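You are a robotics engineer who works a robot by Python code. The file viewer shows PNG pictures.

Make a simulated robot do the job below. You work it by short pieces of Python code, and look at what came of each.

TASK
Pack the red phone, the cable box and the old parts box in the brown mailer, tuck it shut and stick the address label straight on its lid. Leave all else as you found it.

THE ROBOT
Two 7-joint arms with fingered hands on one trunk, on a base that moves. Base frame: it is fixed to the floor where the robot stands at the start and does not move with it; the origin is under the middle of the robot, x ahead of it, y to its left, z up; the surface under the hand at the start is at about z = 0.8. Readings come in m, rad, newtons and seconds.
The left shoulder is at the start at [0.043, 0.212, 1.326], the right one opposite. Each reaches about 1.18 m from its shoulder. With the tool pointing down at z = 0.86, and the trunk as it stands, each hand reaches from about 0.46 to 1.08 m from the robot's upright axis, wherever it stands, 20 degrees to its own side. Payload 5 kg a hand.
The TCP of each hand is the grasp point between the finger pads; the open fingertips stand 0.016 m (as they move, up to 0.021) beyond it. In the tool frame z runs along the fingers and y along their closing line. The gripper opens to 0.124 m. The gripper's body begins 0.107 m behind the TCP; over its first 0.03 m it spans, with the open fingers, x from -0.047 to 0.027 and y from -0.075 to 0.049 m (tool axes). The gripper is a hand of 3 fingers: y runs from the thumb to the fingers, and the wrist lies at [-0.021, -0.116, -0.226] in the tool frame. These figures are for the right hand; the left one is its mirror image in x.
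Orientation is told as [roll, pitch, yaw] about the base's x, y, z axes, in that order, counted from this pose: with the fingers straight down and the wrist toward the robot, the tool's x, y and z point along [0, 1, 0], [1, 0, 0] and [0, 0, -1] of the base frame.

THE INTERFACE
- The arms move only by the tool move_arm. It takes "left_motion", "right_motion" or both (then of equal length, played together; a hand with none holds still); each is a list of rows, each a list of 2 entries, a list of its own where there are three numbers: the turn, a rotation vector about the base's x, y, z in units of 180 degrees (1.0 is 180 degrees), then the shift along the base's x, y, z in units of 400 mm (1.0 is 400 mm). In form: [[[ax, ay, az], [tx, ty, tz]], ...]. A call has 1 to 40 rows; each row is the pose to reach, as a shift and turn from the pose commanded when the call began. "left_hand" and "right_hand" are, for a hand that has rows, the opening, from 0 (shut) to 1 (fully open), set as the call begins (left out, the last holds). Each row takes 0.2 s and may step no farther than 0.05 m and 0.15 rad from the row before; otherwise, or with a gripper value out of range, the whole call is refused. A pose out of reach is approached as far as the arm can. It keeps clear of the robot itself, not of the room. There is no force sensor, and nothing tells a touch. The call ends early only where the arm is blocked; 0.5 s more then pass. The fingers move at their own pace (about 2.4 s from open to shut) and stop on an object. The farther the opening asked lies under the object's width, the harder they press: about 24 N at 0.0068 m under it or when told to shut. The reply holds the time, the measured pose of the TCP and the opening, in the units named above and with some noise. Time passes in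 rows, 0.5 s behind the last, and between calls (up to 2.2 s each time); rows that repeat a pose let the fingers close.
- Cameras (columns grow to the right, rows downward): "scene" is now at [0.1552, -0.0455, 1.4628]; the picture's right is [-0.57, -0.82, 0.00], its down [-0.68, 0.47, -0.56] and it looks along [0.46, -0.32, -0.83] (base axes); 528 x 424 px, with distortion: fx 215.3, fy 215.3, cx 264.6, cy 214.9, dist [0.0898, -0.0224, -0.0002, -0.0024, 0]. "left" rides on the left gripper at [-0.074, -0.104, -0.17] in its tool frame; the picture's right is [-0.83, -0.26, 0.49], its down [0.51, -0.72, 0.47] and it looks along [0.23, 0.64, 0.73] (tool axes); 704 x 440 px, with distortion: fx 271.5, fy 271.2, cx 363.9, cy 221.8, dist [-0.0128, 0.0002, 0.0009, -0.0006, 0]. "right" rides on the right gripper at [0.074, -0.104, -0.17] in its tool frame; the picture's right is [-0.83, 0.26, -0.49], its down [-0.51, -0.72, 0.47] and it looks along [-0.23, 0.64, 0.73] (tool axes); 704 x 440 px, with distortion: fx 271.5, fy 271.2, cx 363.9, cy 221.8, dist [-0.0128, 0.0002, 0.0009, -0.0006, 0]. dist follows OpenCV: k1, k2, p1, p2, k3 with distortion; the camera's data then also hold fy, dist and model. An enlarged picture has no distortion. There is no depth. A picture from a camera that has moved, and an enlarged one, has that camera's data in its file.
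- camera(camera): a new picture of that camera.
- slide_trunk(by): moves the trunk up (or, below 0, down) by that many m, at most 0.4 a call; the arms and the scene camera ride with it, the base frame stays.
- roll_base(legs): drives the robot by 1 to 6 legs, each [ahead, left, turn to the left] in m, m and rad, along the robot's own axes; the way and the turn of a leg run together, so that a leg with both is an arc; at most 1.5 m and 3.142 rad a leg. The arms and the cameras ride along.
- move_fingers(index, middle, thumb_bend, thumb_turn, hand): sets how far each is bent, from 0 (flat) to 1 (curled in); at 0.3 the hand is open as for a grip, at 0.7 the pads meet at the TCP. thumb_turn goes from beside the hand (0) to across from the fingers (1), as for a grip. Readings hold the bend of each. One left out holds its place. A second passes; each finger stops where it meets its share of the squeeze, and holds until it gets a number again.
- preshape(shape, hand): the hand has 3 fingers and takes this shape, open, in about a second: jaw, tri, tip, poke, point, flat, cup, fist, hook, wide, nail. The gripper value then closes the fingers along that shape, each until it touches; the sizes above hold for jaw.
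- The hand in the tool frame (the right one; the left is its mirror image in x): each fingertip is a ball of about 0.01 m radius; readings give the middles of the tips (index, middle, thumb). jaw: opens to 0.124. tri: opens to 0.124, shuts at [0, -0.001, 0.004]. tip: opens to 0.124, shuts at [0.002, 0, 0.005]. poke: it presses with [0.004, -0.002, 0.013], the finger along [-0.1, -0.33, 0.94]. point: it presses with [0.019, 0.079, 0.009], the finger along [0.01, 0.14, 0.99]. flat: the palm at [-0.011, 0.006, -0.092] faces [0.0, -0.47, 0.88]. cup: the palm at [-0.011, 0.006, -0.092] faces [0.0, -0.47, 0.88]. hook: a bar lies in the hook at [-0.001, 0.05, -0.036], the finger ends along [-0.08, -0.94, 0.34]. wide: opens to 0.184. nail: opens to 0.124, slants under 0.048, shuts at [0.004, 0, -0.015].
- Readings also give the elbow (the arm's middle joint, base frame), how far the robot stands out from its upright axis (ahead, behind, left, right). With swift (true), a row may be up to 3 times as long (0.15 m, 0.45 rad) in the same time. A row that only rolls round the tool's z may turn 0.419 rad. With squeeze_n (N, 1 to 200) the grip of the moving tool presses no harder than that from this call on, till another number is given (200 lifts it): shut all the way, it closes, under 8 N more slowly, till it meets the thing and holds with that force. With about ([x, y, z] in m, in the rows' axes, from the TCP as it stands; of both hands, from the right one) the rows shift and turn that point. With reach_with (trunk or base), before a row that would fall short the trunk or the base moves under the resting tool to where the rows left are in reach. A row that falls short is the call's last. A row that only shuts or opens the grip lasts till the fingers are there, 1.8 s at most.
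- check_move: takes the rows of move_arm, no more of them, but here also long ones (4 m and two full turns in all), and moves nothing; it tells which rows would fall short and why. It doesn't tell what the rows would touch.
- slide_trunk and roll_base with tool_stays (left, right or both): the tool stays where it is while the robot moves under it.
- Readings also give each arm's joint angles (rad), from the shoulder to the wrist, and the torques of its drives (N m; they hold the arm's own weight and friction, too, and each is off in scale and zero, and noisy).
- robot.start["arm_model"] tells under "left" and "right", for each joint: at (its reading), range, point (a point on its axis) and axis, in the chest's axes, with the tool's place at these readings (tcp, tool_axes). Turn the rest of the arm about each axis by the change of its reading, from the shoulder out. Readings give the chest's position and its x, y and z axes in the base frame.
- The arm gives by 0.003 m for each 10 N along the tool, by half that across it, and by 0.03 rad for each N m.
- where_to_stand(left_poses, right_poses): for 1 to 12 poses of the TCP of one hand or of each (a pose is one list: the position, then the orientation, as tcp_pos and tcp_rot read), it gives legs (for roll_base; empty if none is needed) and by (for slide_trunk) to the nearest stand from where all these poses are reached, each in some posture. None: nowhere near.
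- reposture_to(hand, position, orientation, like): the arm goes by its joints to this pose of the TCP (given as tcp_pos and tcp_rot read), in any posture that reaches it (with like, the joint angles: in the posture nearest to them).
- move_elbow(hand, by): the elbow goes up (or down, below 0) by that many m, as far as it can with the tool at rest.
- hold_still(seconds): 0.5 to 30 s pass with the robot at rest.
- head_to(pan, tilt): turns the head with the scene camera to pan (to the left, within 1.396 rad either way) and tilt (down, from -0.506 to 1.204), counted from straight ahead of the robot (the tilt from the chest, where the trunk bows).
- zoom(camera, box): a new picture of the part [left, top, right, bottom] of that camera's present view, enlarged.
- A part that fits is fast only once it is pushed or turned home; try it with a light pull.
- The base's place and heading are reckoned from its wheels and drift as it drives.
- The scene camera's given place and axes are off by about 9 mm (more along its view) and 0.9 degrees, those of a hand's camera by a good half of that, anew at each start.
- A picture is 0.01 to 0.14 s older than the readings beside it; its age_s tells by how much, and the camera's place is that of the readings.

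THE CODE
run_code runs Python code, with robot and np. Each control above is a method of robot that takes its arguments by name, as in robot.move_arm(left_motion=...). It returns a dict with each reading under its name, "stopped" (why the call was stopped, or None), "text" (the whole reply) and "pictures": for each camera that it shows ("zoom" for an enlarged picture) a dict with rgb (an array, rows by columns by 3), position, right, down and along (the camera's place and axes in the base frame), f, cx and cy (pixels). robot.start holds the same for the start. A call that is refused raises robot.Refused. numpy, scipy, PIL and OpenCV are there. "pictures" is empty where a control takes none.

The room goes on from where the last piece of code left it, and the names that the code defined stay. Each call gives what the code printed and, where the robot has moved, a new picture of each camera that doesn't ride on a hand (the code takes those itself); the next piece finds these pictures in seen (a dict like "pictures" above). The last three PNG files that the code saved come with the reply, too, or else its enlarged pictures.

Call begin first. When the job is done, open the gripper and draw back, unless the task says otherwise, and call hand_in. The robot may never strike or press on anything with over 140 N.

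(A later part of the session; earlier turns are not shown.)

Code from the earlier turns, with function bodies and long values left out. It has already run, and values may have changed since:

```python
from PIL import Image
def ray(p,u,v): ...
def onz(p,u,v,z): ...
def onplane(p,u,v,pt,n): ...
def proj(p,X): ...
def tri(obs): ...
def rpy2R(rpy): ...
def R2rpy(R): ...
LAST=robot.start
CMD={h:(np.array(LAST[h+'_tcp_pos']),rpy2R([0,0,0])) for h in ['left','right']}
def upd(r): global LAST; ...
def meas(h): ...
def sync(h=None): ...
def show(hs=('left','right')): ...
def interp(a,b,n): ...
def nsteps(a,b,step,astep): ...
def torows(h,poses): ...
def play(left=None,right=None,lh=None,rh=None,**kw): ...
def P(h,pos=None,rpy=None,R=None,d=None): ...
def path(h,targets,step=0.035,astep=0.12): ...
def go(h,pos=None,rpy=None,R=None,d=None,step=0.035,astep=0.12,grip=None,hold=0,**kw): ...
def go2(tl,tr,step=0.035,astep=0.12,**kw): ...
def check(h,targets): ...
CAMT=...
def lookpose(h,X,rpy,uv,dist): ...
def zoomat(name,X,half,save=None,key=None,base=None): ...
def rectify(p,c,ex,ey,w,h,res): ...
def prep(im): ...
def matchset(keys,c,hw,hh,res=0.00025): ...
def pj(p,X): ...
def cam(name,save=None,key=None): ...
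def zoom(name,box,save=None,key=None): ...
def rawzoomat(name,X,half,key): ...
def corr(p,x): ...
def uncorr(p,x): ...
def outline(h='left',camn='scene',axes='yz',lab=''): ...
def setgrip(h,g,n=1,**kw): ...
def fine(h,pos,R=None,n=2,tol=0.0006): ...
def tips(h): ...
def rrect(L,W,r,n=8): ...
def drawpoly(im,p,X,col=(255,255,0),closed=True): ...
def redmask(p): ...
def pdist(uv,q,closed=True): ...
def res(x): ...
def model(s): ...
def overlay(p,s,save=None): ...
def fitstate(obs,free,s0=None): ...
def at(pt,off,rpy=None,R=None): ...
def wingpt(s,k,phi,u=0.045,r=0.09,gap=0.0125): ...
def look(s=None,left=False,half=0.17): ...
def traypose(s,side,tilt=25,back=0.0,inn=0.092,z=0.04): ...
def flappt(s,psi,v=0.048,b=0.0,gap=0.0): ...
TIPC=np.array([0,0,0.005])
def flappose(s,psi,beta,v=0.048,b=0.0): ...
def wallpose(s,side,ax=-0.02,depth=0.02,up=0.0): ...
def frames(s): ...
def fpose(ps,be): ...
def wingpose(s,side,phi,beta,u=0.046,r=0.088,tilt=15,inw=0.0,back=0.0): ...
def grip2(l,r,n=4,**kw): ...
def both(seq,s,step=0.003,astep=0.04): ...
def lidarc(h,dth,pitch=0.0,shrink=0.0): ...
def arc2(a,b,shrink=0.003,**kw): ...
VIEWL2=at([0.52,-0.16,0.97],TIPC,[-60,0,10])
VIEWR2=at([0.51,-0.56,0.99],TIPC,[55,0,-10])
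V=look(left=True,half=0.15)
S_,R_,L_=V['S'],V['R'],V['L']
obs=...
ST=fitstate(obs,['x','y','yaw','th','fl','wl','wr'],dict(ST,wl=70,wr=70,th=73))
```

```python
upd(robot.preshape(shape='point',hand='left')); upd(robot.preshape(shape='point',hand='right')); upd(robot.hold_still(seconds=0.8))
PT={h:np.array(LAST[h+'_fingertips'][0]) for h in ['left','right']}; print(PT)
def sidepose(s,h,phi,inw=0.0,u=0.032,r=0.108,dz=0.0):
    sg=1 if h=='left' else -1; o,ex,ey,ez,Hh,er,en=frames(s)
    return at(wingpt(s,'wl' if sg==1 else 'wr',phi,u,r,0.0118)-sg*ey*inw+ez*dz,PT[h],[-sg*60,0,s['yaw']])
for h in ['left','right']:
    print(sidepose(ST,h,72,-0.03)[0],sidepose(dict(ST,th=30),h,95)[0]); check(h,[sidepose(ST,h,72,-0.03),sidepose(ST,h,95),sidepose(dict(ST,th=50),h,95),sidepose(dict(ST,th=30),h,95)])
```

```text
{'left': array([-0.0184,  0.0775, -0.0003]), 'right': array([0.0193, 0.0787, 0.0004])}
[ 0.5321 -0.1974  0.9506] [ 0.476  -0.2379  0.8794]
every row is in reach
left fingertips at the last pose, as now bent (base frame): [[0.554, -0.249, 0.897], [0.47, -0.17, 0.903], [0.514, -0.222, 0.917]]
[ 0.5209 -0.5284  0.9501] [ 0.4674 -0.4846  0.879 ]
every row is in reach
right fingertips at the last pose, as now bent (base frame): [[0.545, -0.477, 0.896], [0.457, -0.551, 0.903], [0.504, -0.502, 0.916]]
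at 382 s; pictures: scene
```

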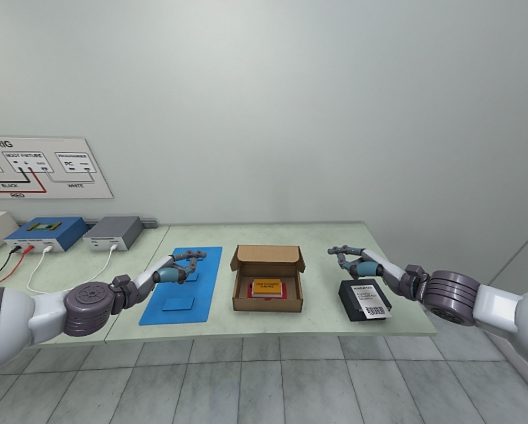

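```python
go2(sidepose(ST,'left',72,-0.02),sidepose(ST,'right',72,-0.02),step=0.02,squeeze_n=40)
for f,i in [(72,-0.003),(84,0.001),(94,0.002)]:
    go2(sidepose(ST,'left',f,i),sidepose(ST,'right',f,i),step=0.003)
upd(robot.hold_still(seconds=0.5)); show(); print(tips('left')[0],tips('right')[0],LAST['left_fingertips'][0],LAST['right_fingertips'][0])
V=look(dict(ST,wl=92,wr=92),left=True,half=0.14)
```

```text
left pos [ 0.5259 -0.239   0.9505] rpy [-60.3   0.   -1.3] err mm [0.8 1.8 1.5] deg [-0.3  0.   0.4] w 0.1191 bend [0.28, 1.0, 1.0, 0.86]
right pos [ 0.5167 -0.4851  0.9497] rpy [59.9 -0.1 -2.2] err mm [ 0.2 -0.4  1.2] deg [-0.1 -0.1 -0.4] w 0.0001 bend [0.28, 1.0, 1.0, 0.87]
[ 0.6039 -0.2497  0.9664] [ 0.5944 -0.48    0.9653] [-0.0182, 0.0782, -0.0001] [0.0175, 0.0775, -0.0008]
at 389 s; pictures: scene, a.png, b.png, c.png
```

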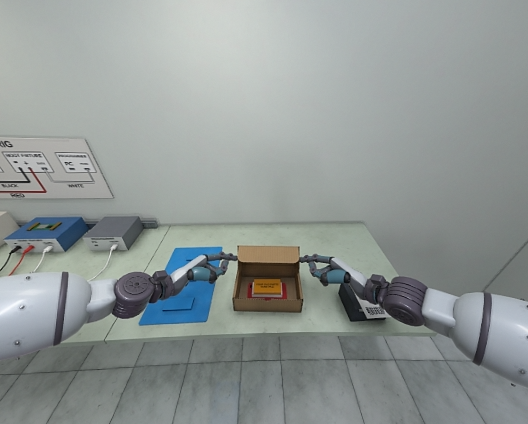

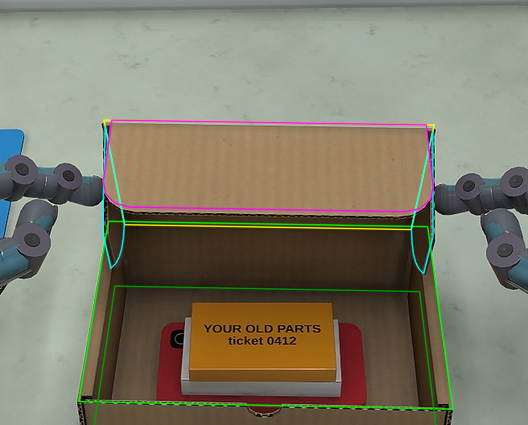

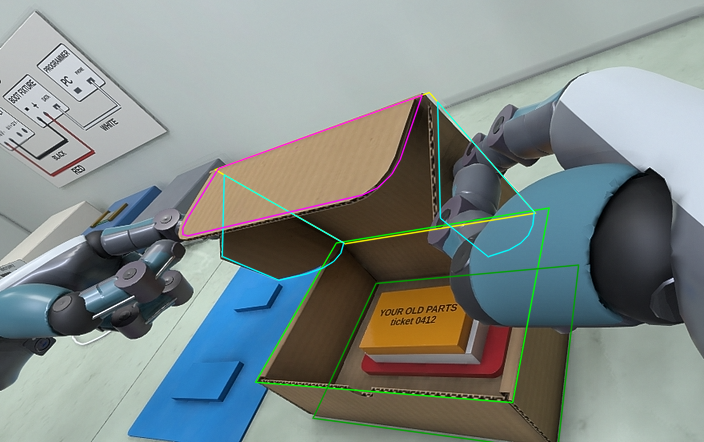

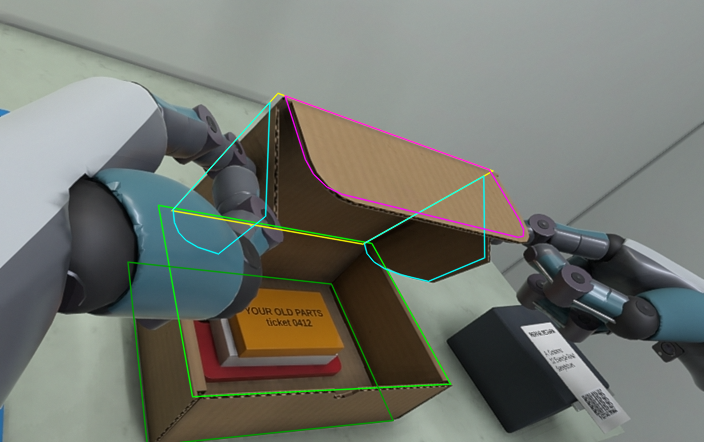

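```python
def lower(a,b,inw=0.0025,dz=-0.002):
    ths=np.arange(a-2,b-0.1,-2.0)
    play(left=[sidepose(dict(ST,th=t),'left',94,inw,dz=dz) for t in ths],right=[sidepose(dict(ST,th=t),'right',94,inw,dz=dz) for t in ths]); upd(robot.hold_still(seconds=0.5)); show(); print(LAST['left_fingertips'][0],LAST['right_fingertips'][0])
lower(74,48)
V=look(dict(ST,wl=92,wr=92,th=49),left=True,half=0.14)
```

```text
left pos [ 0.4908 -0.2387  0.9105] rpy [-60.    0.   -1.9] err mm [1.4 1.5 0.2] deg [ 0.  -0.  -0.2] w 0.0 bend [0.28, 1.0, 1.0, 0.86]
right pos [ 0.4811 -0.483   0.9113] rpy [59.9 -0.1 -1.9] err mm [0.3 0.1 1.5] deg [-0.1 -0.1 -0.2] w 0.1189 bend [0.29, 1.0, 1.0, 0.87]
[-0.0192, 0.0782, -0.0001] [0.0175, 0.0761, -0.0011]
at 393 s; pictures: scene, a.png, b.png, c.png
```

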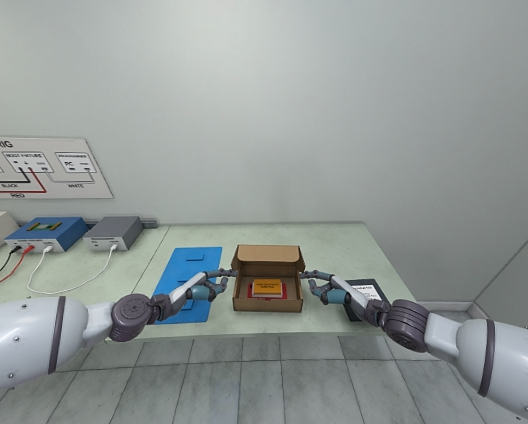

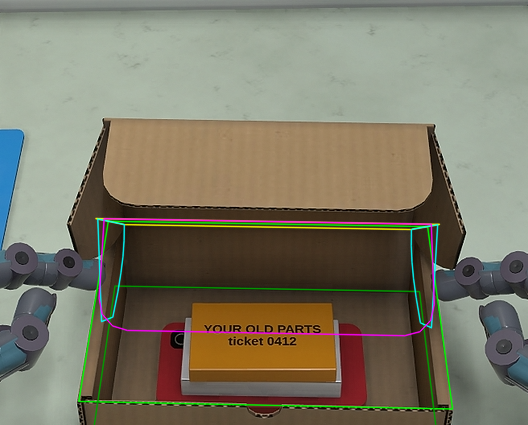

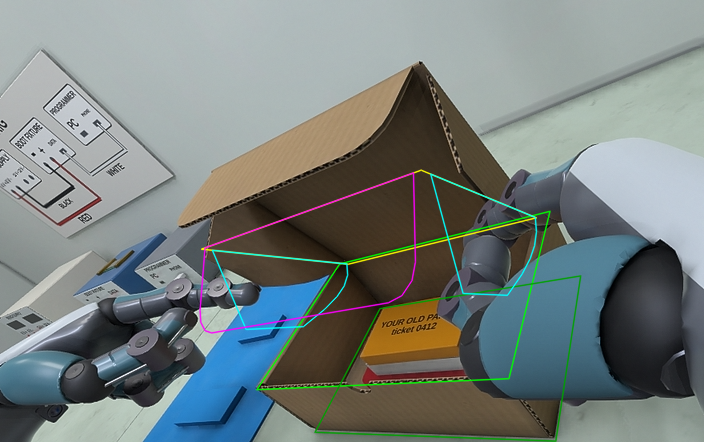

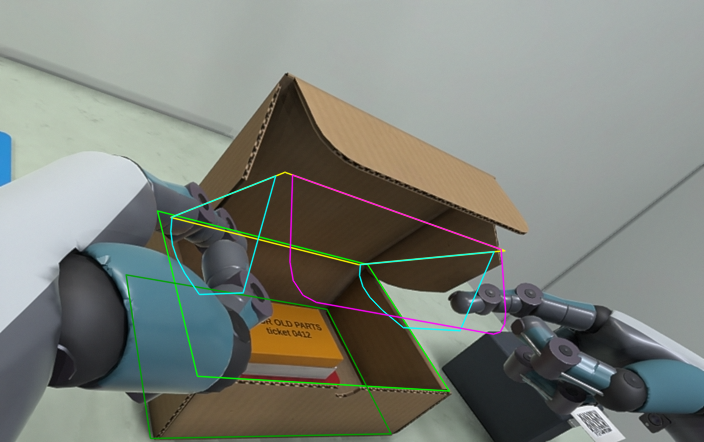

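```python
go2(P('left',d=[0,0.05,0.02]),P('right',d=[0,-0.04,0.04]),step=0.02)
upd(robot.preshape(shape='jaw',hand='left')); upd(robot.preshape(shape='jaw',hand='right'))
grip2(0.255,0.255,n=3,squeeze_n=40); upd(robot.hold_still(seconds=0.8)); print(LAST['left_fingertips'],LAST['right_fingertips'],LAST['left_gripper_width'],LAST['right_gripper_width'])
TH={h:np.array(LAST[h+'_fingertips'][2]) for h in ['left','right']}
def cornerpose(s,h,back=0.0,Y=0.1140,n=0.031,r=0.108,ang=34):
    sg=1 if h=='left' else -1; o,ex,ey,ez,Hh,er,en=frames(s); a=np.radians(ang)
    yt=-en*np.cos(a)-sg*ey*np.sin(a); zt=en*np.sin(a)-sg*ey*np.cos(a); R=np.stack([np.cross(yt,zt),yt,zt],1)
    return (Hh+er*r+en*n+sg*ey*Y-R@TH[h]-zt*back,R)
for h in ['left','right']:
    tg=[cornerpose(ST,h,0.05),cornerpose(ST,h),cornerpose(dict(ST,th=50),h),cornerpose(dict(ST,th=28),h)]
    for p,R in tg: print(p,np.degrees(R2rpy(R)).round(),'wrist',p+R@[0.021 if h=='left' else -0.021,-0.116,-0.226])
    check(h,[P(h,d=[0,0,0.08])]+tg)
```

```text
[[-0.008, 0.0248, 0.0051], [0.0144, 0.0258, 0.005], [0.0003, -0.0265, 0.0031]] [[0.0076, 0.025, 0.0056], [-0.0147, 0.025, 0.005], [0.0011, -0.028, 0.0043]] 0.0324 0.0309
[ 0.6545 -0.223   0.9798] [-81. -13. -37.] wrist [0.6969 0.0281 0.9678]
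[ 0.6264 -0.2636  0.9722] [-81. -13. -37.] wrist [ 0.6688 -0.0125  0.9602]
[ 0.5876 -0.2624  0.9483] [-65. -32. -43.] wrist [ 0.6319 -0.0114  0.9516]
[ 0.5638 -0.2617  0.9144] [-44. -47. -57.] wrist [ 0.6041 -0.0106  0.9312]
every row is in reach
left fingertips at the last pose, as now bent (base frame): [[0.565, -0.279, 0.935], [0.586, -0.28, 0.925], [0.553, -0.248, 0.894]]
[ 0.6481 -0.5095  0.979 ] [ 81. -13.  33.] wrist [ 0.6752 -0.7626  0.967 ]
[ 0.6224 -0.4672  0.9714] [ 81. -13.  33.] wrist [ 0.6496 -0.7204  0.9594]
[ 0.5838 -0.4661  0.9484] [ 65. -32.  40.] wrist [ 0.6128 -0.7193  0.9518]
[ 0.5598 -0.4653  0.9154] [ 44. -47.  53.] wrist [ 0.5848 -0.7184  0.9322]
every row is in reach
right fingertips at the last pose, as now bent (base frame): [[0.561, -0.447, 0.936], [0.582, -0.447, 0.925], [0.547, -0.476, 0.895]]
at 400 s; pictures: scene
```

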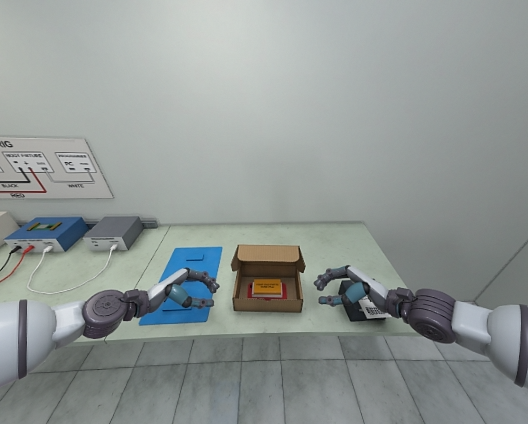

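```python
grip2(0.36,0.36,n=3); upd(robot.hold_still(seconds=0.8))
FT={h:np.array(LAST[h+'_fingertips']) for h in ['left','right']}; print(FT)
def cornerpose(s,h,back=0.0,Y=0.1140,nf=-0.0115,r=0.106,ang=50,gam=12,info=False):
    sg=1 if h=='left' else -1; o,ex,ey,ez,Hh,er,en=frames(s); a=np.radians(ang); g=np.radians(gam)
    yt=-en*np.cos(a)-sg*ey*np.sin(a); zt=(en*np.sin(a)-sg*ey*np.cos(a))*np.cos(g)-er*np.sin(g); R=np.stack([np.cross(yt,zt),yt,zt],1)
    T=FT[h]@R.T
    p=Hh+er*(r-T[2]@er)+sg*ey*(Y-T[2]@(sg*ey))+en*(nf-max(T[0]@en,T[1]@en))
    if info: print([(round((p+t-Hh)@en,4),round((p+t-Hh)@er,4),round((p+t-Hh)@ey,4)) for t in T])
    return (p-zt*back,R)
for h in ['left','right']:
    tg=[cornerpose(ST,h,0.05),cornerpose(ST,h,info=True),cornerpose(dict(ST,th=50),h),cornerpose(dict(ST,th=28),h)]
    for p,R in tg: print(p,np.degrees(R2rpy(R)).round(),'wrist',p+R@[0.021 if h=='left' else -0.021,-0.116,-0.226],'cam',p+R@CAMT[h][0])
    check(h,[P(h,d=[0.03,0.03*(1 if h=='left' else -1),0.08])]+tg)
```

```text
{'left': array([[-0.0074,  0.0324,  0.0045],
       [ 0.016 ,  0.0322,  0.0057],
       [ 0.    , -0.0336,  0.0034]]), 'right': array([[ 0.0088,  0.0324,  0.0049],
       [-0.0147,  0.0312,  0.005 ],
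       [ 0.0007, -0.0329,  0.0045]])}
[(np.float64(-0.0115), np.float64(0.113), np.float64(0.0618)), (np.float64(-0.0142), np.float64(0.0899), np.float64(0.0643)), (np.float64(0.0289), np.float64(0.106), np.float64(0.114))]
[ 0.663  -0.2446  0.9916] [-66. -10. -53.] wrist [ 0.7573 -0.0136  1.0437] cam [ 0.686  -0.0686  1.1085]
[ 0.6289 -0.275   0.9714] [-66. -10. -53.] wrist [ 0.7232 -0.044   1.0235] cam [ 0.6518 -0.099   1.0883]
[ 0.5902 -0.2739  0.9487] [-45. -24. -59.] wrist [ 0.6554 -0.042   1.032 ] cam [ 0.5637 -0.0963  1.0625]
[ 0.566  -0.2731  0.9159] [-23. -35. -70.] wrist [ 0.5958 -0.0402  1.0149] cam [ 0.4992 -0.0944  1.0095]
every row is in reach
left fingertips at the last pose, as now bent (base frame): [[0.567, -0.301, 0.934], [0.589, -0.298, 0.927], [0.557, -0.248, 0.896]]
[(np.float64(-0.0115), np.float64(0.1138), np.float64(-0.0626)), (np.float64(-0.0144), np.float64(0.0908), np.float64(-0.0666)), (np.float64(0.0289), np.float64(0.106), np.float64(-0.114))]
[ 0.6563 -0.4895  0.9913] [ 66. -10.  49.] wrist [ 0.7364 -0.7258  1.0434] cam [ 0.6685 -0.6666  1.1082]
[ 0.624  -0.4571  0.9711] [ 66. -10.  49.] wrist [ 0.7041 -0.6934  1.0232] cam [ 0.6363 -0.6342  1.088 ]
[ 0.5854 -0.4559  0.9487] [ 45. -24.  56.] wrist [ 0.6365 -0.6913  1.032 ] cam [ 0.5482 -0.6315  1.0625]
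[ 0.5612 -0.4552  0.9161] [ 23. -35.  67.] wrist [ 0.5768 -0.6895  1.0152] cam [ 0.4836 -0.6296  1.0097]
every row is in reach
right fingertips at the last pose, as now bent (base frame): [[0.563, -0.426, 0.934], [0.585, -0.429, 0.927], [0.55, -0.477, 0.895]]
at 402 s; pictures: scene
```

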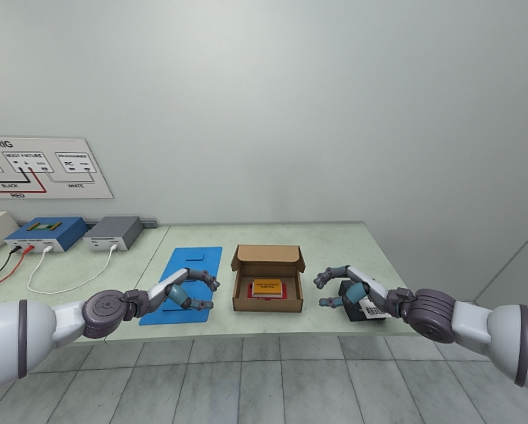

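```python
def c2(s,step=0.02,astep=0.1,**kw): return go2(cornerpose(s,'left',**kw),cornerpose(s,'right',**kw),step=step,astep=astep)
go2(P('left',d=[0.02,0.02,0.06]),P('right',d=[0.02,-0.02,0.05]))
c2(ST,Y=0.204,nf=-0.018); print(LAST['left_elbow'],LAST['right_elbow'])
c2(ST,Y=0.135,nf=-0.018,step=0.012); upd(robot.hold_still(seconds=0.5)); show()
V=look(left=True,half=0.14)
```

```text
[0.3052, 0.1067, 1.1194] [0.3336, -0.8294, 1.2581]
left pos [ 0.6366 -0.2526  0.9746] rpy [-65.8 -10.  -53.1] err mm [0.8 1.6 1.4] deg [ 0.   0.1 -0.3] w 0.0446 bend [0.56, 0.56, 0.56, 1.0]
right pos [ 0.6293 -0.4772  0.9746] rpy [ 65.7 -10.3  49.3] err mm [-0.3  1.1  1.7] deg [ 0.1 -0.3 -0. ] w 0.0425 bend [0.55, 0.56, 0.57, 1.0]
at 410 s; pictures: scene, a.png, b.png, c.png
```

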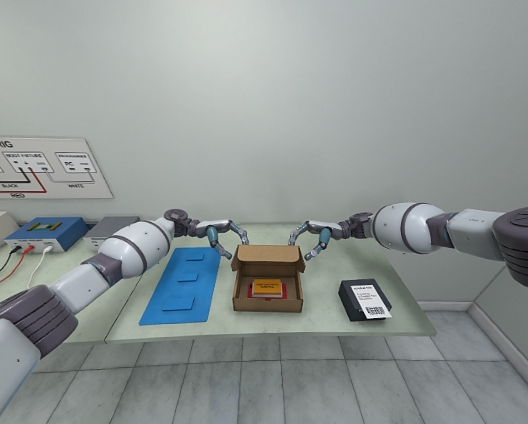

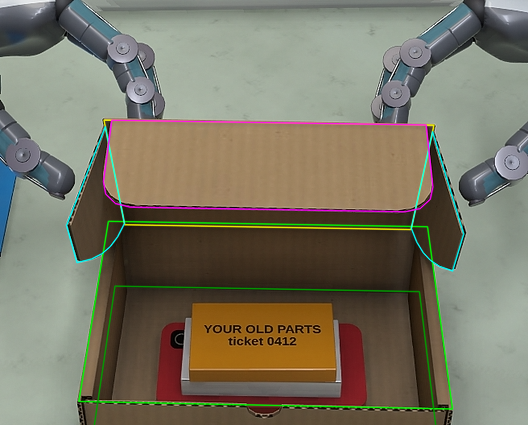

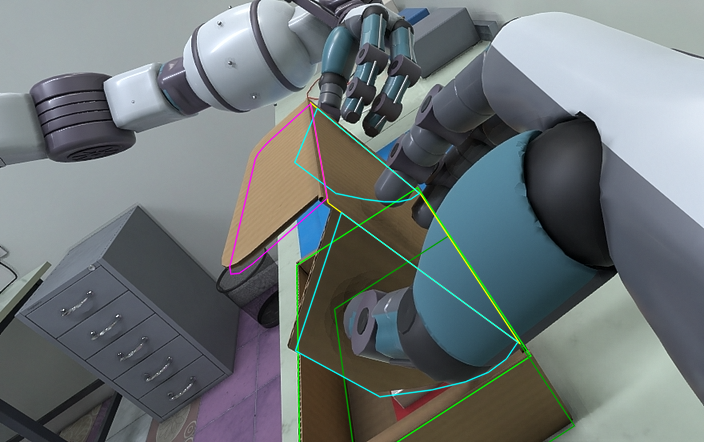

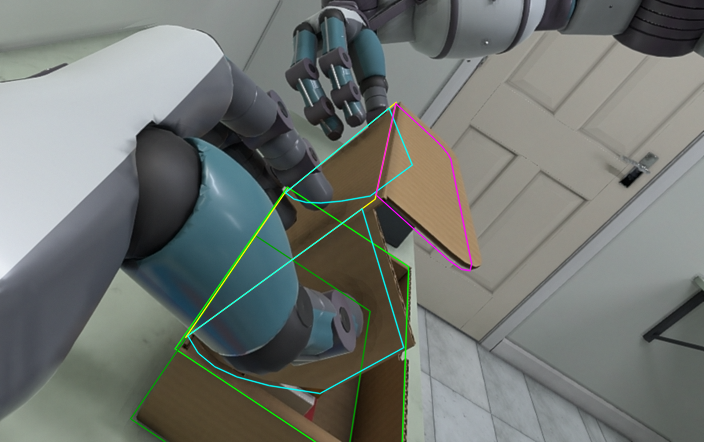

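```python
c2(ST,Y=0.133,nf=-0.0125,step=0.004)
c2(ST,Y=0.1130,nf=-0.0115,step=0.003); upd(robot.hold_still(seconds=0.5)); show()
def rel(s):
    o,ex,ey,ez,Hh,er,en=frames(s)
    for h in ['left','right']: print(h,'n,r,Y',[tuple(np.round([(t-Hh)@en,(t-Hh)@er,(t-Hh)@ey],4).tolist()) for t in tips(h)])
rel(ST)
V=look(dict(ST,wl=91,wr=91),left=True,half=0.12)
```

```text
left pos [ 0.6298 -0.2742  0.9718] rpy [-65.9 -10.  -53.2] err mm [1.  1.8 0.4] deg [-0.   0.1 -0.4] w 0.0438 bend [0.56, 0.56, 0.57, 1.0]
right pos [ 0.624  -0.4556  0.9729] rpy [ 65.7 -10.2  49.3] err mm [-0.   0.5  1.8] deg [ 0.  -0.2 -0. ] w 0.0447 bend [0.55, 0.56, 0.55, 1.0]
left n,r,Y [(-0.0123, 0.1132, 0.0625), (-0.015, 0.09, 0.065), (0.0278, 0.106, 0.1147)]
right n,r,Y [(-0.012, 0.1156, -0.0612), (-0.0149, 0.0926, -0.0652), (0.0278, 0.1075, -0.1132)]
at 413 s; pictures: scene, a.png, b.png, c.png
```

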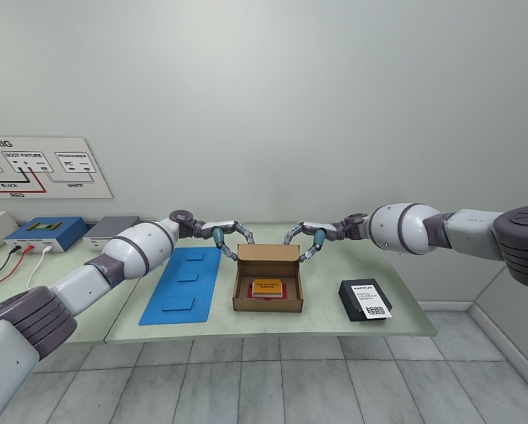

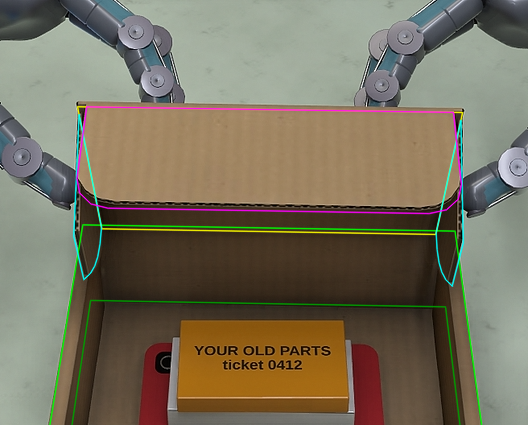

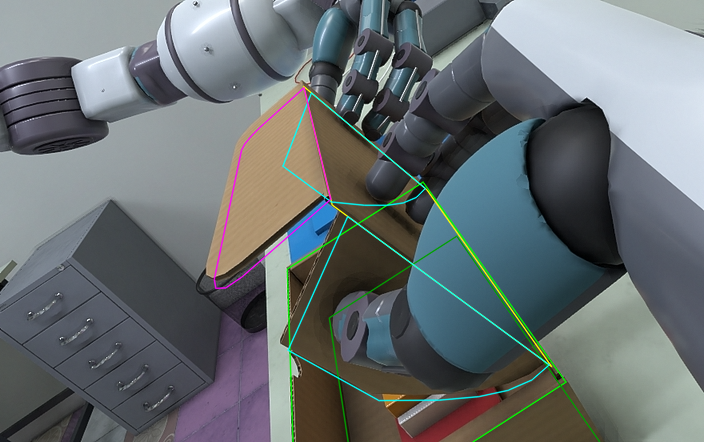

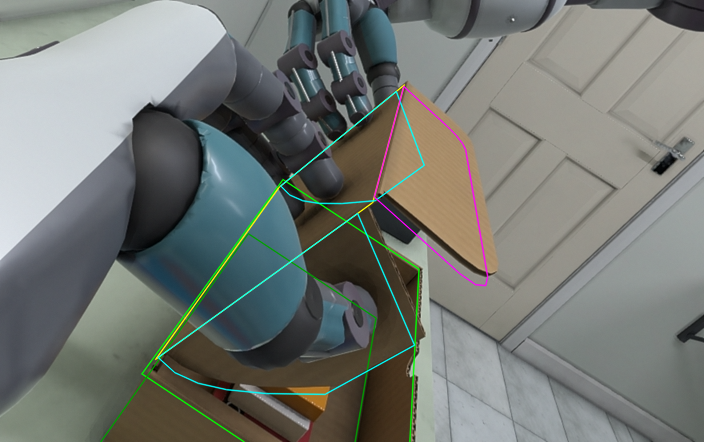

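```python
def lowerc(a,b,**kw):
    ths=np.arange(a-2,b-0.1,-2.0)
    play(left=[cornerpose(dict(ST,th=t),'left',**kw) for t in ths],right=[cornerpose(dict(ST,th=t),'right',**kw) for t in ths]); upd(robot.hold_still(seconds=0.5)); show(); rel(dict(ST,th=b))
lowerc(74,52,Y=0.1125,r=0.104)
V=look(dict(ST,wl=91,wr=91,th=53),left=True,half=0.14)
```

```text
left pos [ 0.594  -0.276   0.9512] rpy [-47.  -23.  -58.3] err mm [-0.2 -0.5  1.6] deg [0.3 0.1 0. ] w 0.045 bend [0.56, 0.56, 0.56, 1.0]
right pos [ 0.5892 -0.4548  0.9503] rpy [ 47.5 -23.3  54.7] err mm [-0.3 -0.3  0.8] deg [0.2 0.3 0. ] w 0.0439 bend [0.56, 0.56, 0.57, 1.0]
left n,r,Y [(-0.0117, 0.1138, 0.0596), (-0.0149, 0.0891, 0.0623), (0.0288, 0.1056, 0.1125)]
right n,r,Y [(-0.0116, 0.1124, -0.0635), (-0.0146, 0.0896, -0.0654), (0.0284, 0.1045, -0.1133)]
at 417 s; pictures: scene, a.png, b.png, c.png
```

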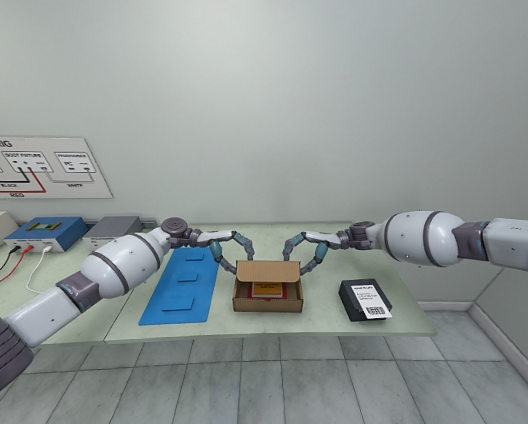

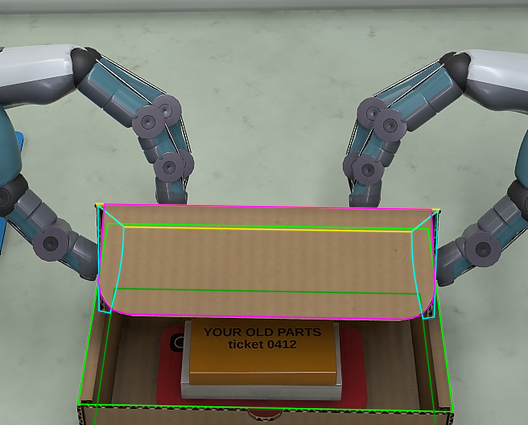

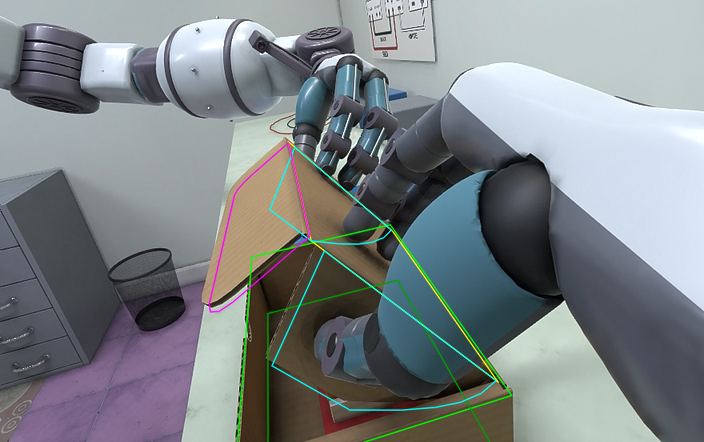

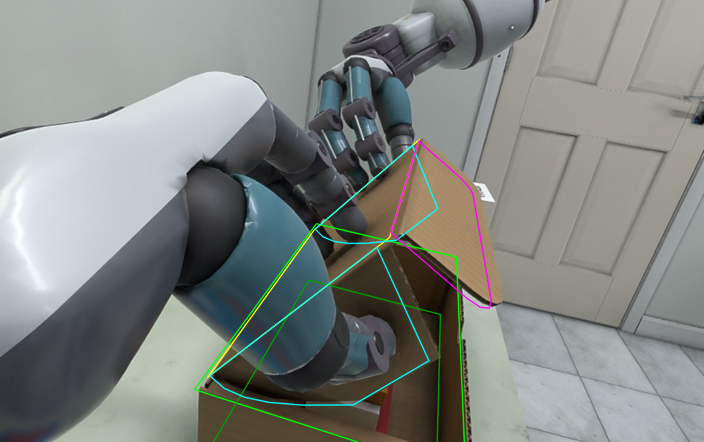

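```python
lowerc(52,40,Y=0.1130,r=0.104); lowerc(40,30,Y=0.1135,r=0.104)
V=look(dict(ST,wl=90,wr=90,th=31),left=True,half=0.14)
```

```text
left pos [ 0.5806 -0.2732  0.9359] rpy [-35.8 -29.2 -63.4] err mm [1.4 1.3 2.3] deg [ 0.2  0.3 -0. ] w 0.0433 bend [0.56, 0.56, 0.56, 1.0]
right pos [ 0.575  -0.4533  0.9352] rpy [ 35.5 -29.5  60.2] err mm [0.6 1.3 1.4] deg [-0.  -0.1  0.3] w 0.0457 bend [0.55, 0.56, 0.55, 1.0]
left n,r,Y [(-0.0123, 0.1121, 0.0627), (-0.0166, 0.0881, 0.0646), (0.0267, 0.105, 0.1137)]
right n,r,Y [(-0.0126, 0.1112, -0.0602), (-0.0158, 0.0894, -0.0642), (0.0271, 0.104, -0.1124)]
left pos [ 0.5697 -0.2726  0.9205] rpy [-25.2 -33.6 -68.8] err mm [0.3 1.1 2.3] deg [0.1 0.2 0. ] w 0.0444 bend [0.56, 0.56, 0.55, 1.0]
right pos [ 0.566  -0.4537  0.9192] rpy [ 25.1 -33.9  65.5] err mm [1.4 1.1 0.8] deg [0.1 0.1 0.1] w 0.0449 bend [0.56, 0.56, 0.56, 1.0]
left n,r,Y [(-0.0127, 0.1122, 0.0617), (-0.0162, 0.0887, 0.0649), (0.026, 0.1051, 0.1145)]
right n,r,Y [(-0.0135, 0.111, -0.0634), (-0.0157, 0.088, -0.065), (0.0273, 0.1028, -0.113)]
at 421 s; pictures: scene, a.png, b.png, c.png
```

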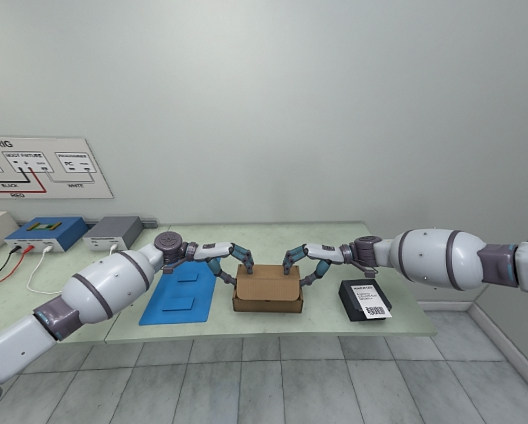

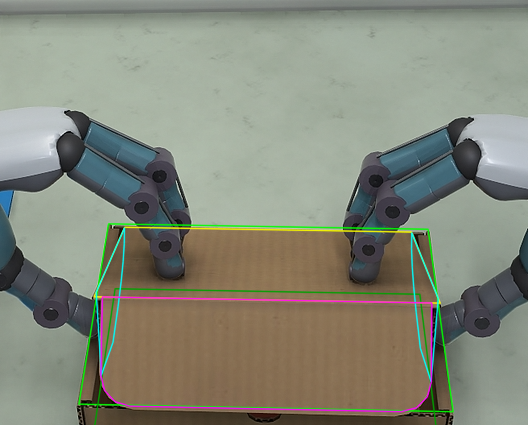

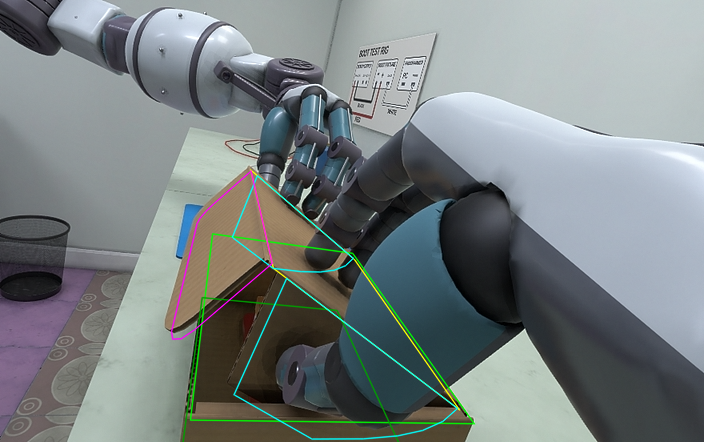

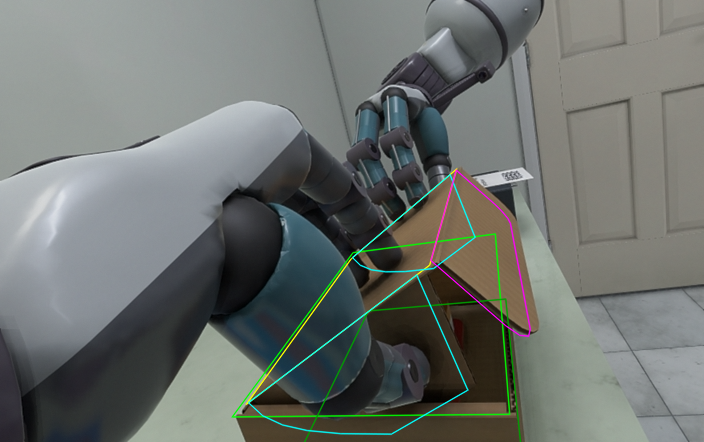

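```python
ST=dict(ST,th=31,wl=89,wr=89,x=0.5855,fl=82)
go('left',d=[0.005,0.02,0.03],step=0.012); go('left',d=[0.02,0.02,0.06],grip=0.81)
upd(robot.hold_still(seconds=1.0)); FT['left']=np.array(LAST['left_fingertips']); print(FT['left'],LAST['left_gripper_width'])
def backpose(s,th,gapf=0.0,gapt=0.0,Y=0.012,zf=0.052,info=False,back=0.0):
    s=dict(s,th=th); o,ex,ey,ez,Hh,er,en=frames(s)
    F=o+ex*(0.075+0.0105+gapf)+ez*zf+ey*Y; Ft=FT['left'][:2].mean(0); Ft[0]=0; Tt=FT['left'][2].copy(); Tt[0]=0; D=np.linalg.norm(Ft-Tt)
    b=Hh+ey*Y-en*(0.012+gapt)-F; r=-b@er+np.sqrt((b@er)**2-b@b+D*D); T=F+b+er*r
    a0=np.arctan2((Ft-Tt)[2],(Ft-Tt)[1]); a=np.arctan2(-(F-T)@ez,(F-T)@ex)-a0
    R=rpy2R([0,a,np.radians(s['yaw'])])
    if info: print('r',r,'pitch',np.degrees(a))
    return (F-R@Ft-R[:,2]*back,R)
tg=[backpose(ST,31,0.008,0.008,back=0.04),backpose(ST,31,info=True),backpose(ST,15,info=True),backpose(ST,0,info=True)]
for p,R in tg: print(p,'wrist',p+R@[0.021,-0.116,-0.226],'cam',p+R@CAMT['left'][0])
check('left',[P('left',[0.65,-0.27,1.02],rpy=[0,15,-20])]+tg); print(tips('right'))
```

```text
[[-0.0081  0.0598  0.0054]
 [ 0.0158  0.0602  0.005 ]
 [-0.0002 -0.061   0.0041]] 0.1016
r 0.09979755530271543 pitch 40.667081140062955
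r 0.1021392070855236 pitch 27.060735986384127
r 0.10552717261795581 pitch 13.83382145542925
[ 0.6657 -0.3546  0.9259] wrist [ 0.7336 -0.3356  1.1708] cam [ 0.7017 -0.4297  1.1214]
[ 0.6292 -0.3535  0.895 ] wrist [ 0.6891 -0.3343  1.1421] cam [ 0.6589 -0.4284  1.0918]
[ 0.6203 -0.3532  0.8839] wrist [ 0.6204 -0.3322  1.138 ] cam [ 0.6028 -0.4267  1.0826]
[ 0.6143 -0.353   0.8714] wrist [ 0.5564 -0.3303  1.1186] cam [ 0.5518 -0.4252  1.0613]
every row is in reach
left fingertips at the last pose, as now bent (base frame): [[0.671, -0.363, 0.854], [0.672, -0.338, 0.854], [0.555, -0.35, 0.884]]
[[ 0.5696 -0.4257  0.9356]
 [ 0.5888 -0.4298  0.9267]
 [ 0.5546 -0.4753  0.8995]]
at 424 s; pictures: scene
```

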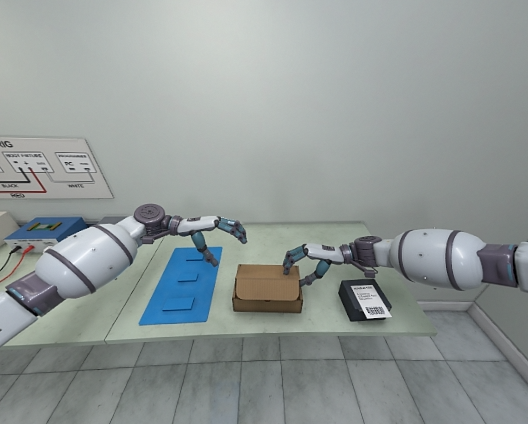

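```python
play(left=path('left',[P('left',[0.65,-0.27,1.02],rpy=[0,15,-20]),P('left',[0.68,-0.35,0.98],R=tg[0][1]),tg[0]],step=0.025))
play(left=path('left',[backpose(ST,31,0.004,0.004)],step=0.008)); play(left=path('left',[backpose(ST,31,0.0,0.0)],step=0.002)); upd(robot.hold_still(seconds=0.5)); show(['left']); rel(ST); print(tips('left'),LAST['left_elbow'])
go('right',d=[-0.003,-0.02,0.025],step=0.01); go('right',d=[-0.03,-0.04,0.04],step=0.02)
upd(robot.preshape(shape='poke',hand='right')); upd(robot.hold_still(seconds=0.8)); PK=np.array(LAST['right_fingertips'][0]); print(LAST['right_fingertips'])
V=look(left=True,half=0.14)
```

```text
left pos [ 0.6306 -0.3527  0.896 ] rpy [ 0.1 40.9 -1.7] err mm [1.4 0.8 1. ] deg [0.  0.2 0. ] w 0.1016 bend [0.37, 0.38, 0.38, 0.99]
left n,r,Y [(0.0082, -0.0197, 0.0048), (0.008, -0.0196, 0.0279), (-0.0137, 0.0991, 0.0126)]
right n,r,Y [(-0.0111, 0.1089, -0.0621), (-0.0134, 0.0878, -0.0657), (0.0289, 0.1019, -0.1132)]
[[ 0.672  -0.362   0.8528]
 [ 0.6728 -0.3389  0.853 ]
 [ 0.5818 -0.3515  0.9328]] [0.3911, -0.011, 1.2064]
[[0.0036, 0.0016, 0.0036], [-0.0129, -0.0036, -0.0565], [0.0078, -0.0048, -0.0497]]
at 437 s; pictures: scene, a.png, b.png, c.png
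```

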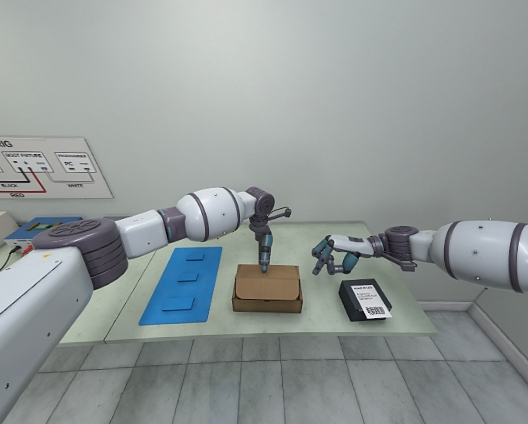

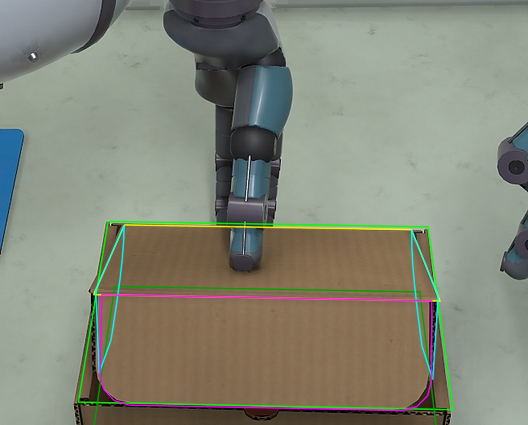

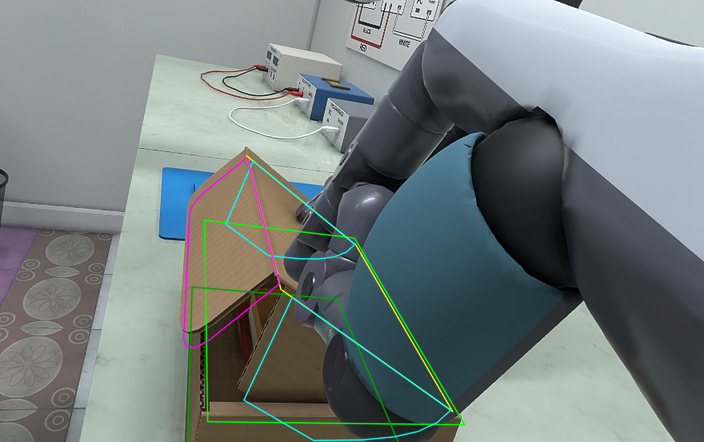

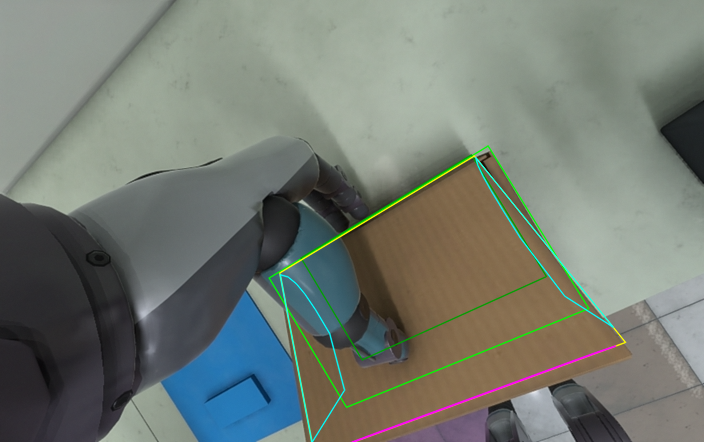

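```python
S_,R_,L_=V['S'],V['R'],V['L']
obs=[(S_,'top',0,75,404),(S_,'top',1,449,412),(S_,'top',3,106,225),(S_,'top',2,428,231),(S_,'lid',1,91,291),(S_,'lid',2,438,297),(S_,'fl',None,200,405),(S_,'fl',None,350,408),
(R_,'top',1,199,417),(R_,'top',2,461,421),(R_,'lid',1,247,148),(R_,'lid',2,277,280),(R_,'fl',4,186,333),(L_,'top',2,490,150),(L_,'lid',2,631,353),(L_,'lid',None,450,416)]
s1=fitstate(obs,['x','y','yaw','th','fl'],ST)
M=model(s1); o,ex,ey,ez,Hh,er,en=frames(s1); print('flap tip',(M['fl'][4]-o)@ex,M['fl'][4][2])
def pokepose(s,X,z,Y=0.0,pitch=-50,yaw=20):
    o,ex,ey,ez,Hh,er,en=frames(s); return at(o+ex*X+ey*Y+ez*(z-0.8),PK,[0,pitch,s['yaw']+yaw])
tg=[P('right',[0.47,-0.52,1.0],rpy=[10,-45,40]),pokepose(s1,-0.125,0.92),pokepose(s1,-0.078,0.892)]
check('right',tg); print(LAST['right_joint angles'],LAST['right_elbow'])
```

```text
{'x': 0.5828, 'y': -0.3645, 'yaw': -1.6077, 'th': 28.388, 'wl': 89, 'wr': 89, 'fl': 103.366, 'z': 0.0} rms 20.33
flap tip -0.07061078127985747 0.8761599451692301
every row is in reach
right fingertips at the last pose, as now bent (base frame): [[0.505, -0.361, 0.893], [0.463, -0.393, 0.927], [0.461, -0.371, 0.922]]
[1.819, 1.028, -1.998, 1.642, -0.003, 0.827, 1.534] [0.2186, -0.9512, 1.2885]
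at 437 s; pictures: scene
```

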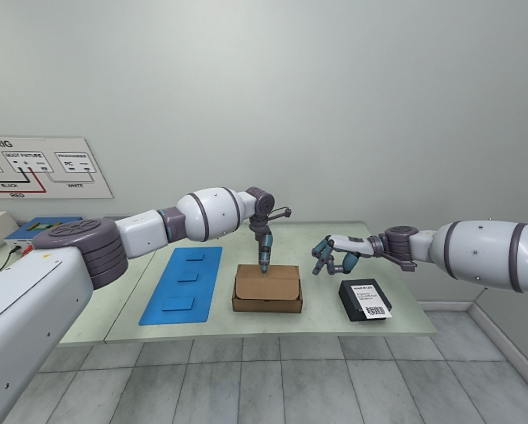

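```python
obs=[o_ if not (o_[0] is R_ and o_[1]=='fl') else (R_,'fl',5,186,333) for o_ in obs]
s1=fitstate(obs,['x','y','yaw','th','fl'],ST)
M=model(s1); o,ex,ey,ez,Hh,er,en=frames(s1); print('flap tip',(M['fl'][4]-o)@ex,M['fl'][4][2])
overlay(S_,s1,'a.png');overlay(R_,s1,'b.png');overlay(L_,s1,'c.png')
```

```text
{'x': 0.5819, 'y': -0.3628, 'yaw': -2.0103, 'th': 32.7964, 'wl': 89, 'wr': 89, 'fl': 85.8437, 'z': 0.0} rms 1.65
flap tip -0.08716221454353808 0.896596581479786
at 437 s; pictures: a.png, b.png, c.png
```

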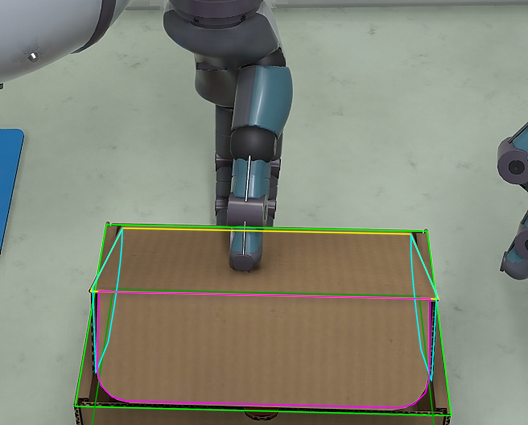

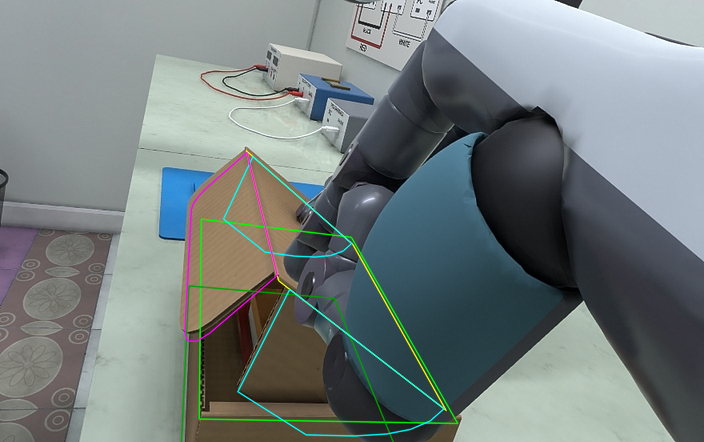

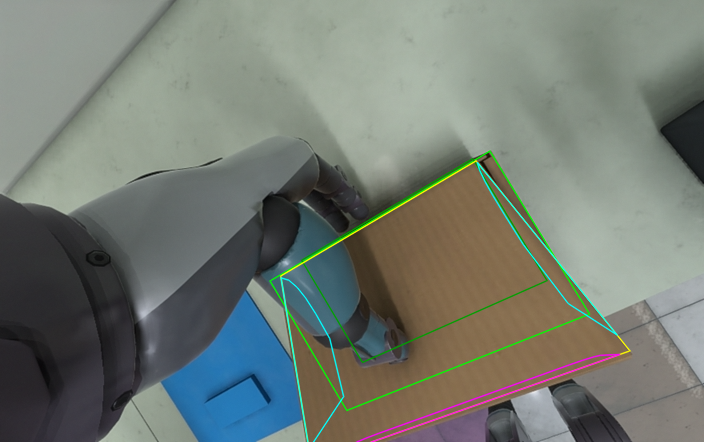

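```python
SB=dict(s1)
def pushpose(th,psi,v,gap=0.014):
    s=dict(SB,th=th); return at(flappt(s,psi,v,0.005,gap),PK,[0,-50,SB['yaw']+20])
play(right=path('right',[P('right',[0.47,-0.52,1.0],rpy=[10,-45,40]),pushpose(32.8,85,0.05,0.05)],step=0.025))
play(right=path('right',[pushpose(32.8,85,0.05,0.018)],step=0.008))
play(right=path('right',[pushpose(32.8,p,0.05) for p in (85,92,99,106)],step=0.003)); upd(robot.hold_still(seconds=0.5)); show(); print(LAST['right_fingertips'][0],LAST['right_elbow'])
s2=dict(SB,fl=106)
S_=zoomat('scene',[0.54,-0.363,0.89],0.11); R_=cam('right'); L_=zoomat('left',[0.58,-0.363,0.9],0.16)
overlay(S_,s2,'a.png');overlay(R_,s2,'b.png');overlay(L_,s2,'c.png')
```

```text
left pos [ 0.6289 -0.3515  0.8961] rpy [ 0.1 40.7 -1.7] err mm [-0.3  2.   1.1] deg [ 0.1  0.1 -0.1] w 0.1 bend [0.37, 0.38, 0.39, 0.98]
right pos [ 0.5023 -0.3602  0.9073] rpy [  0.2 -50.   17.9] err mm [-1.4 -0.5  1.5] deg [0.1 0.1 0. ] w 0.0 bend [0.71, 0.93, 1.0, 1.0]
[0.0049, 0.0015, 0.0037] [0.1374, -0.8735, 1.0204]
at 445 s; pictures: scene, a.png, b.png, c.png
```

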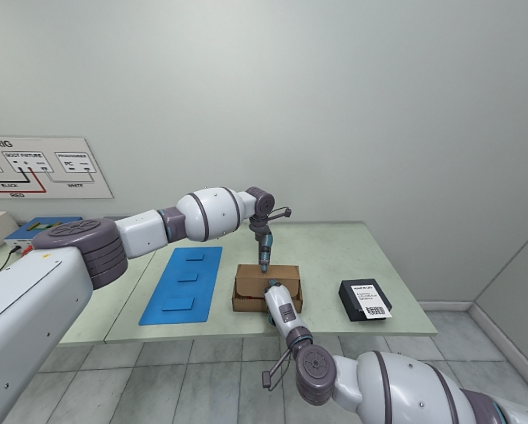

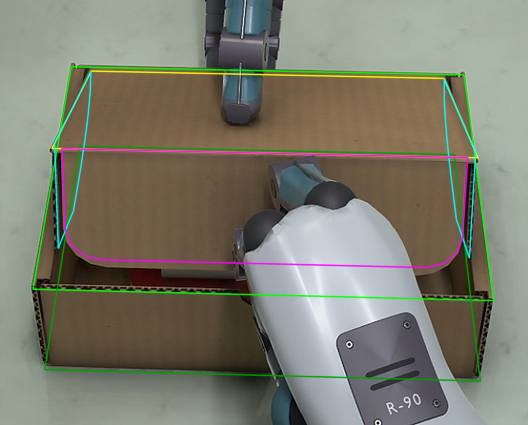

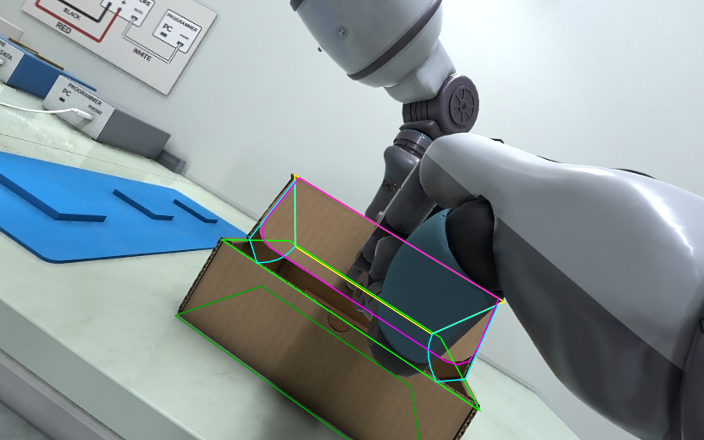

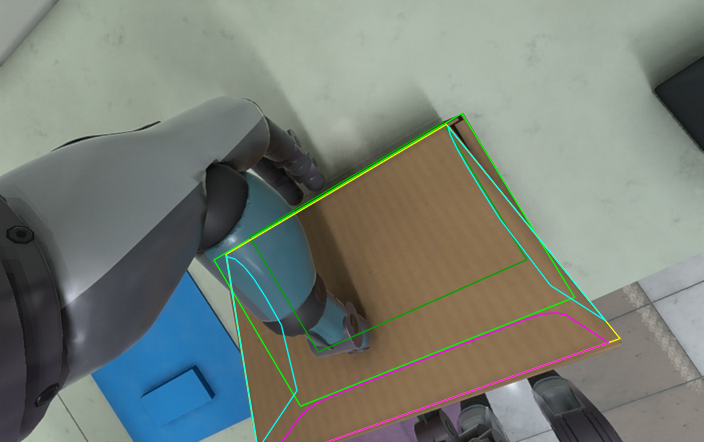

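```python
play(right=path('right',[pushpose(32.8,110,0.05)],step=0.002))
def tuck(a,b,va,vb,psi=110):
    ths=np.arange(a-1,b-0.1,-1.0); vs=np.linspace(va,vb,len(ths)+1)[1:]
    play(left=[backpose(ST,t-1.8) for t in ths],right=[pushpose(t,psi,v) for t,v in zip(ths,vs)]); upd(robot.hold_still(seconds=0.5)); show()
tuck(33,25,0.05,0.042)
s2=dict(SB,fl=107,th=25)
S_=zoomat('scene',[0.54,-0.363,0.89],0.11,'a.png'); R_=zoom('right',[150,150,450,400],'b.png'); L_=zoomat('left',[0.58,-0.363,0.9],0.16)
overlay(S_,s2,'c.png')
```

```text
left pos [ 0.6246 -0.3527  0.8921] rpy [ 0.  34.4 -1.9] err mm [0.  0.7 2.2] deg [ 0.   0.3 -0.2] w 0.0991 bend [0.37, 0.38, 0.39, 0.98]
right pos [ 0.5037 -0.3596  0.8928] rpy [  0.3 -49.9  17.8] err mm [-0.7  0.2  1.1] deg [ 0.1  0.1 -0. ] w 0.0 bend [0.7, 0.93, 1.0, 1.0]
at 448 s; pictures: scene, a.png, b.png, c.png
```

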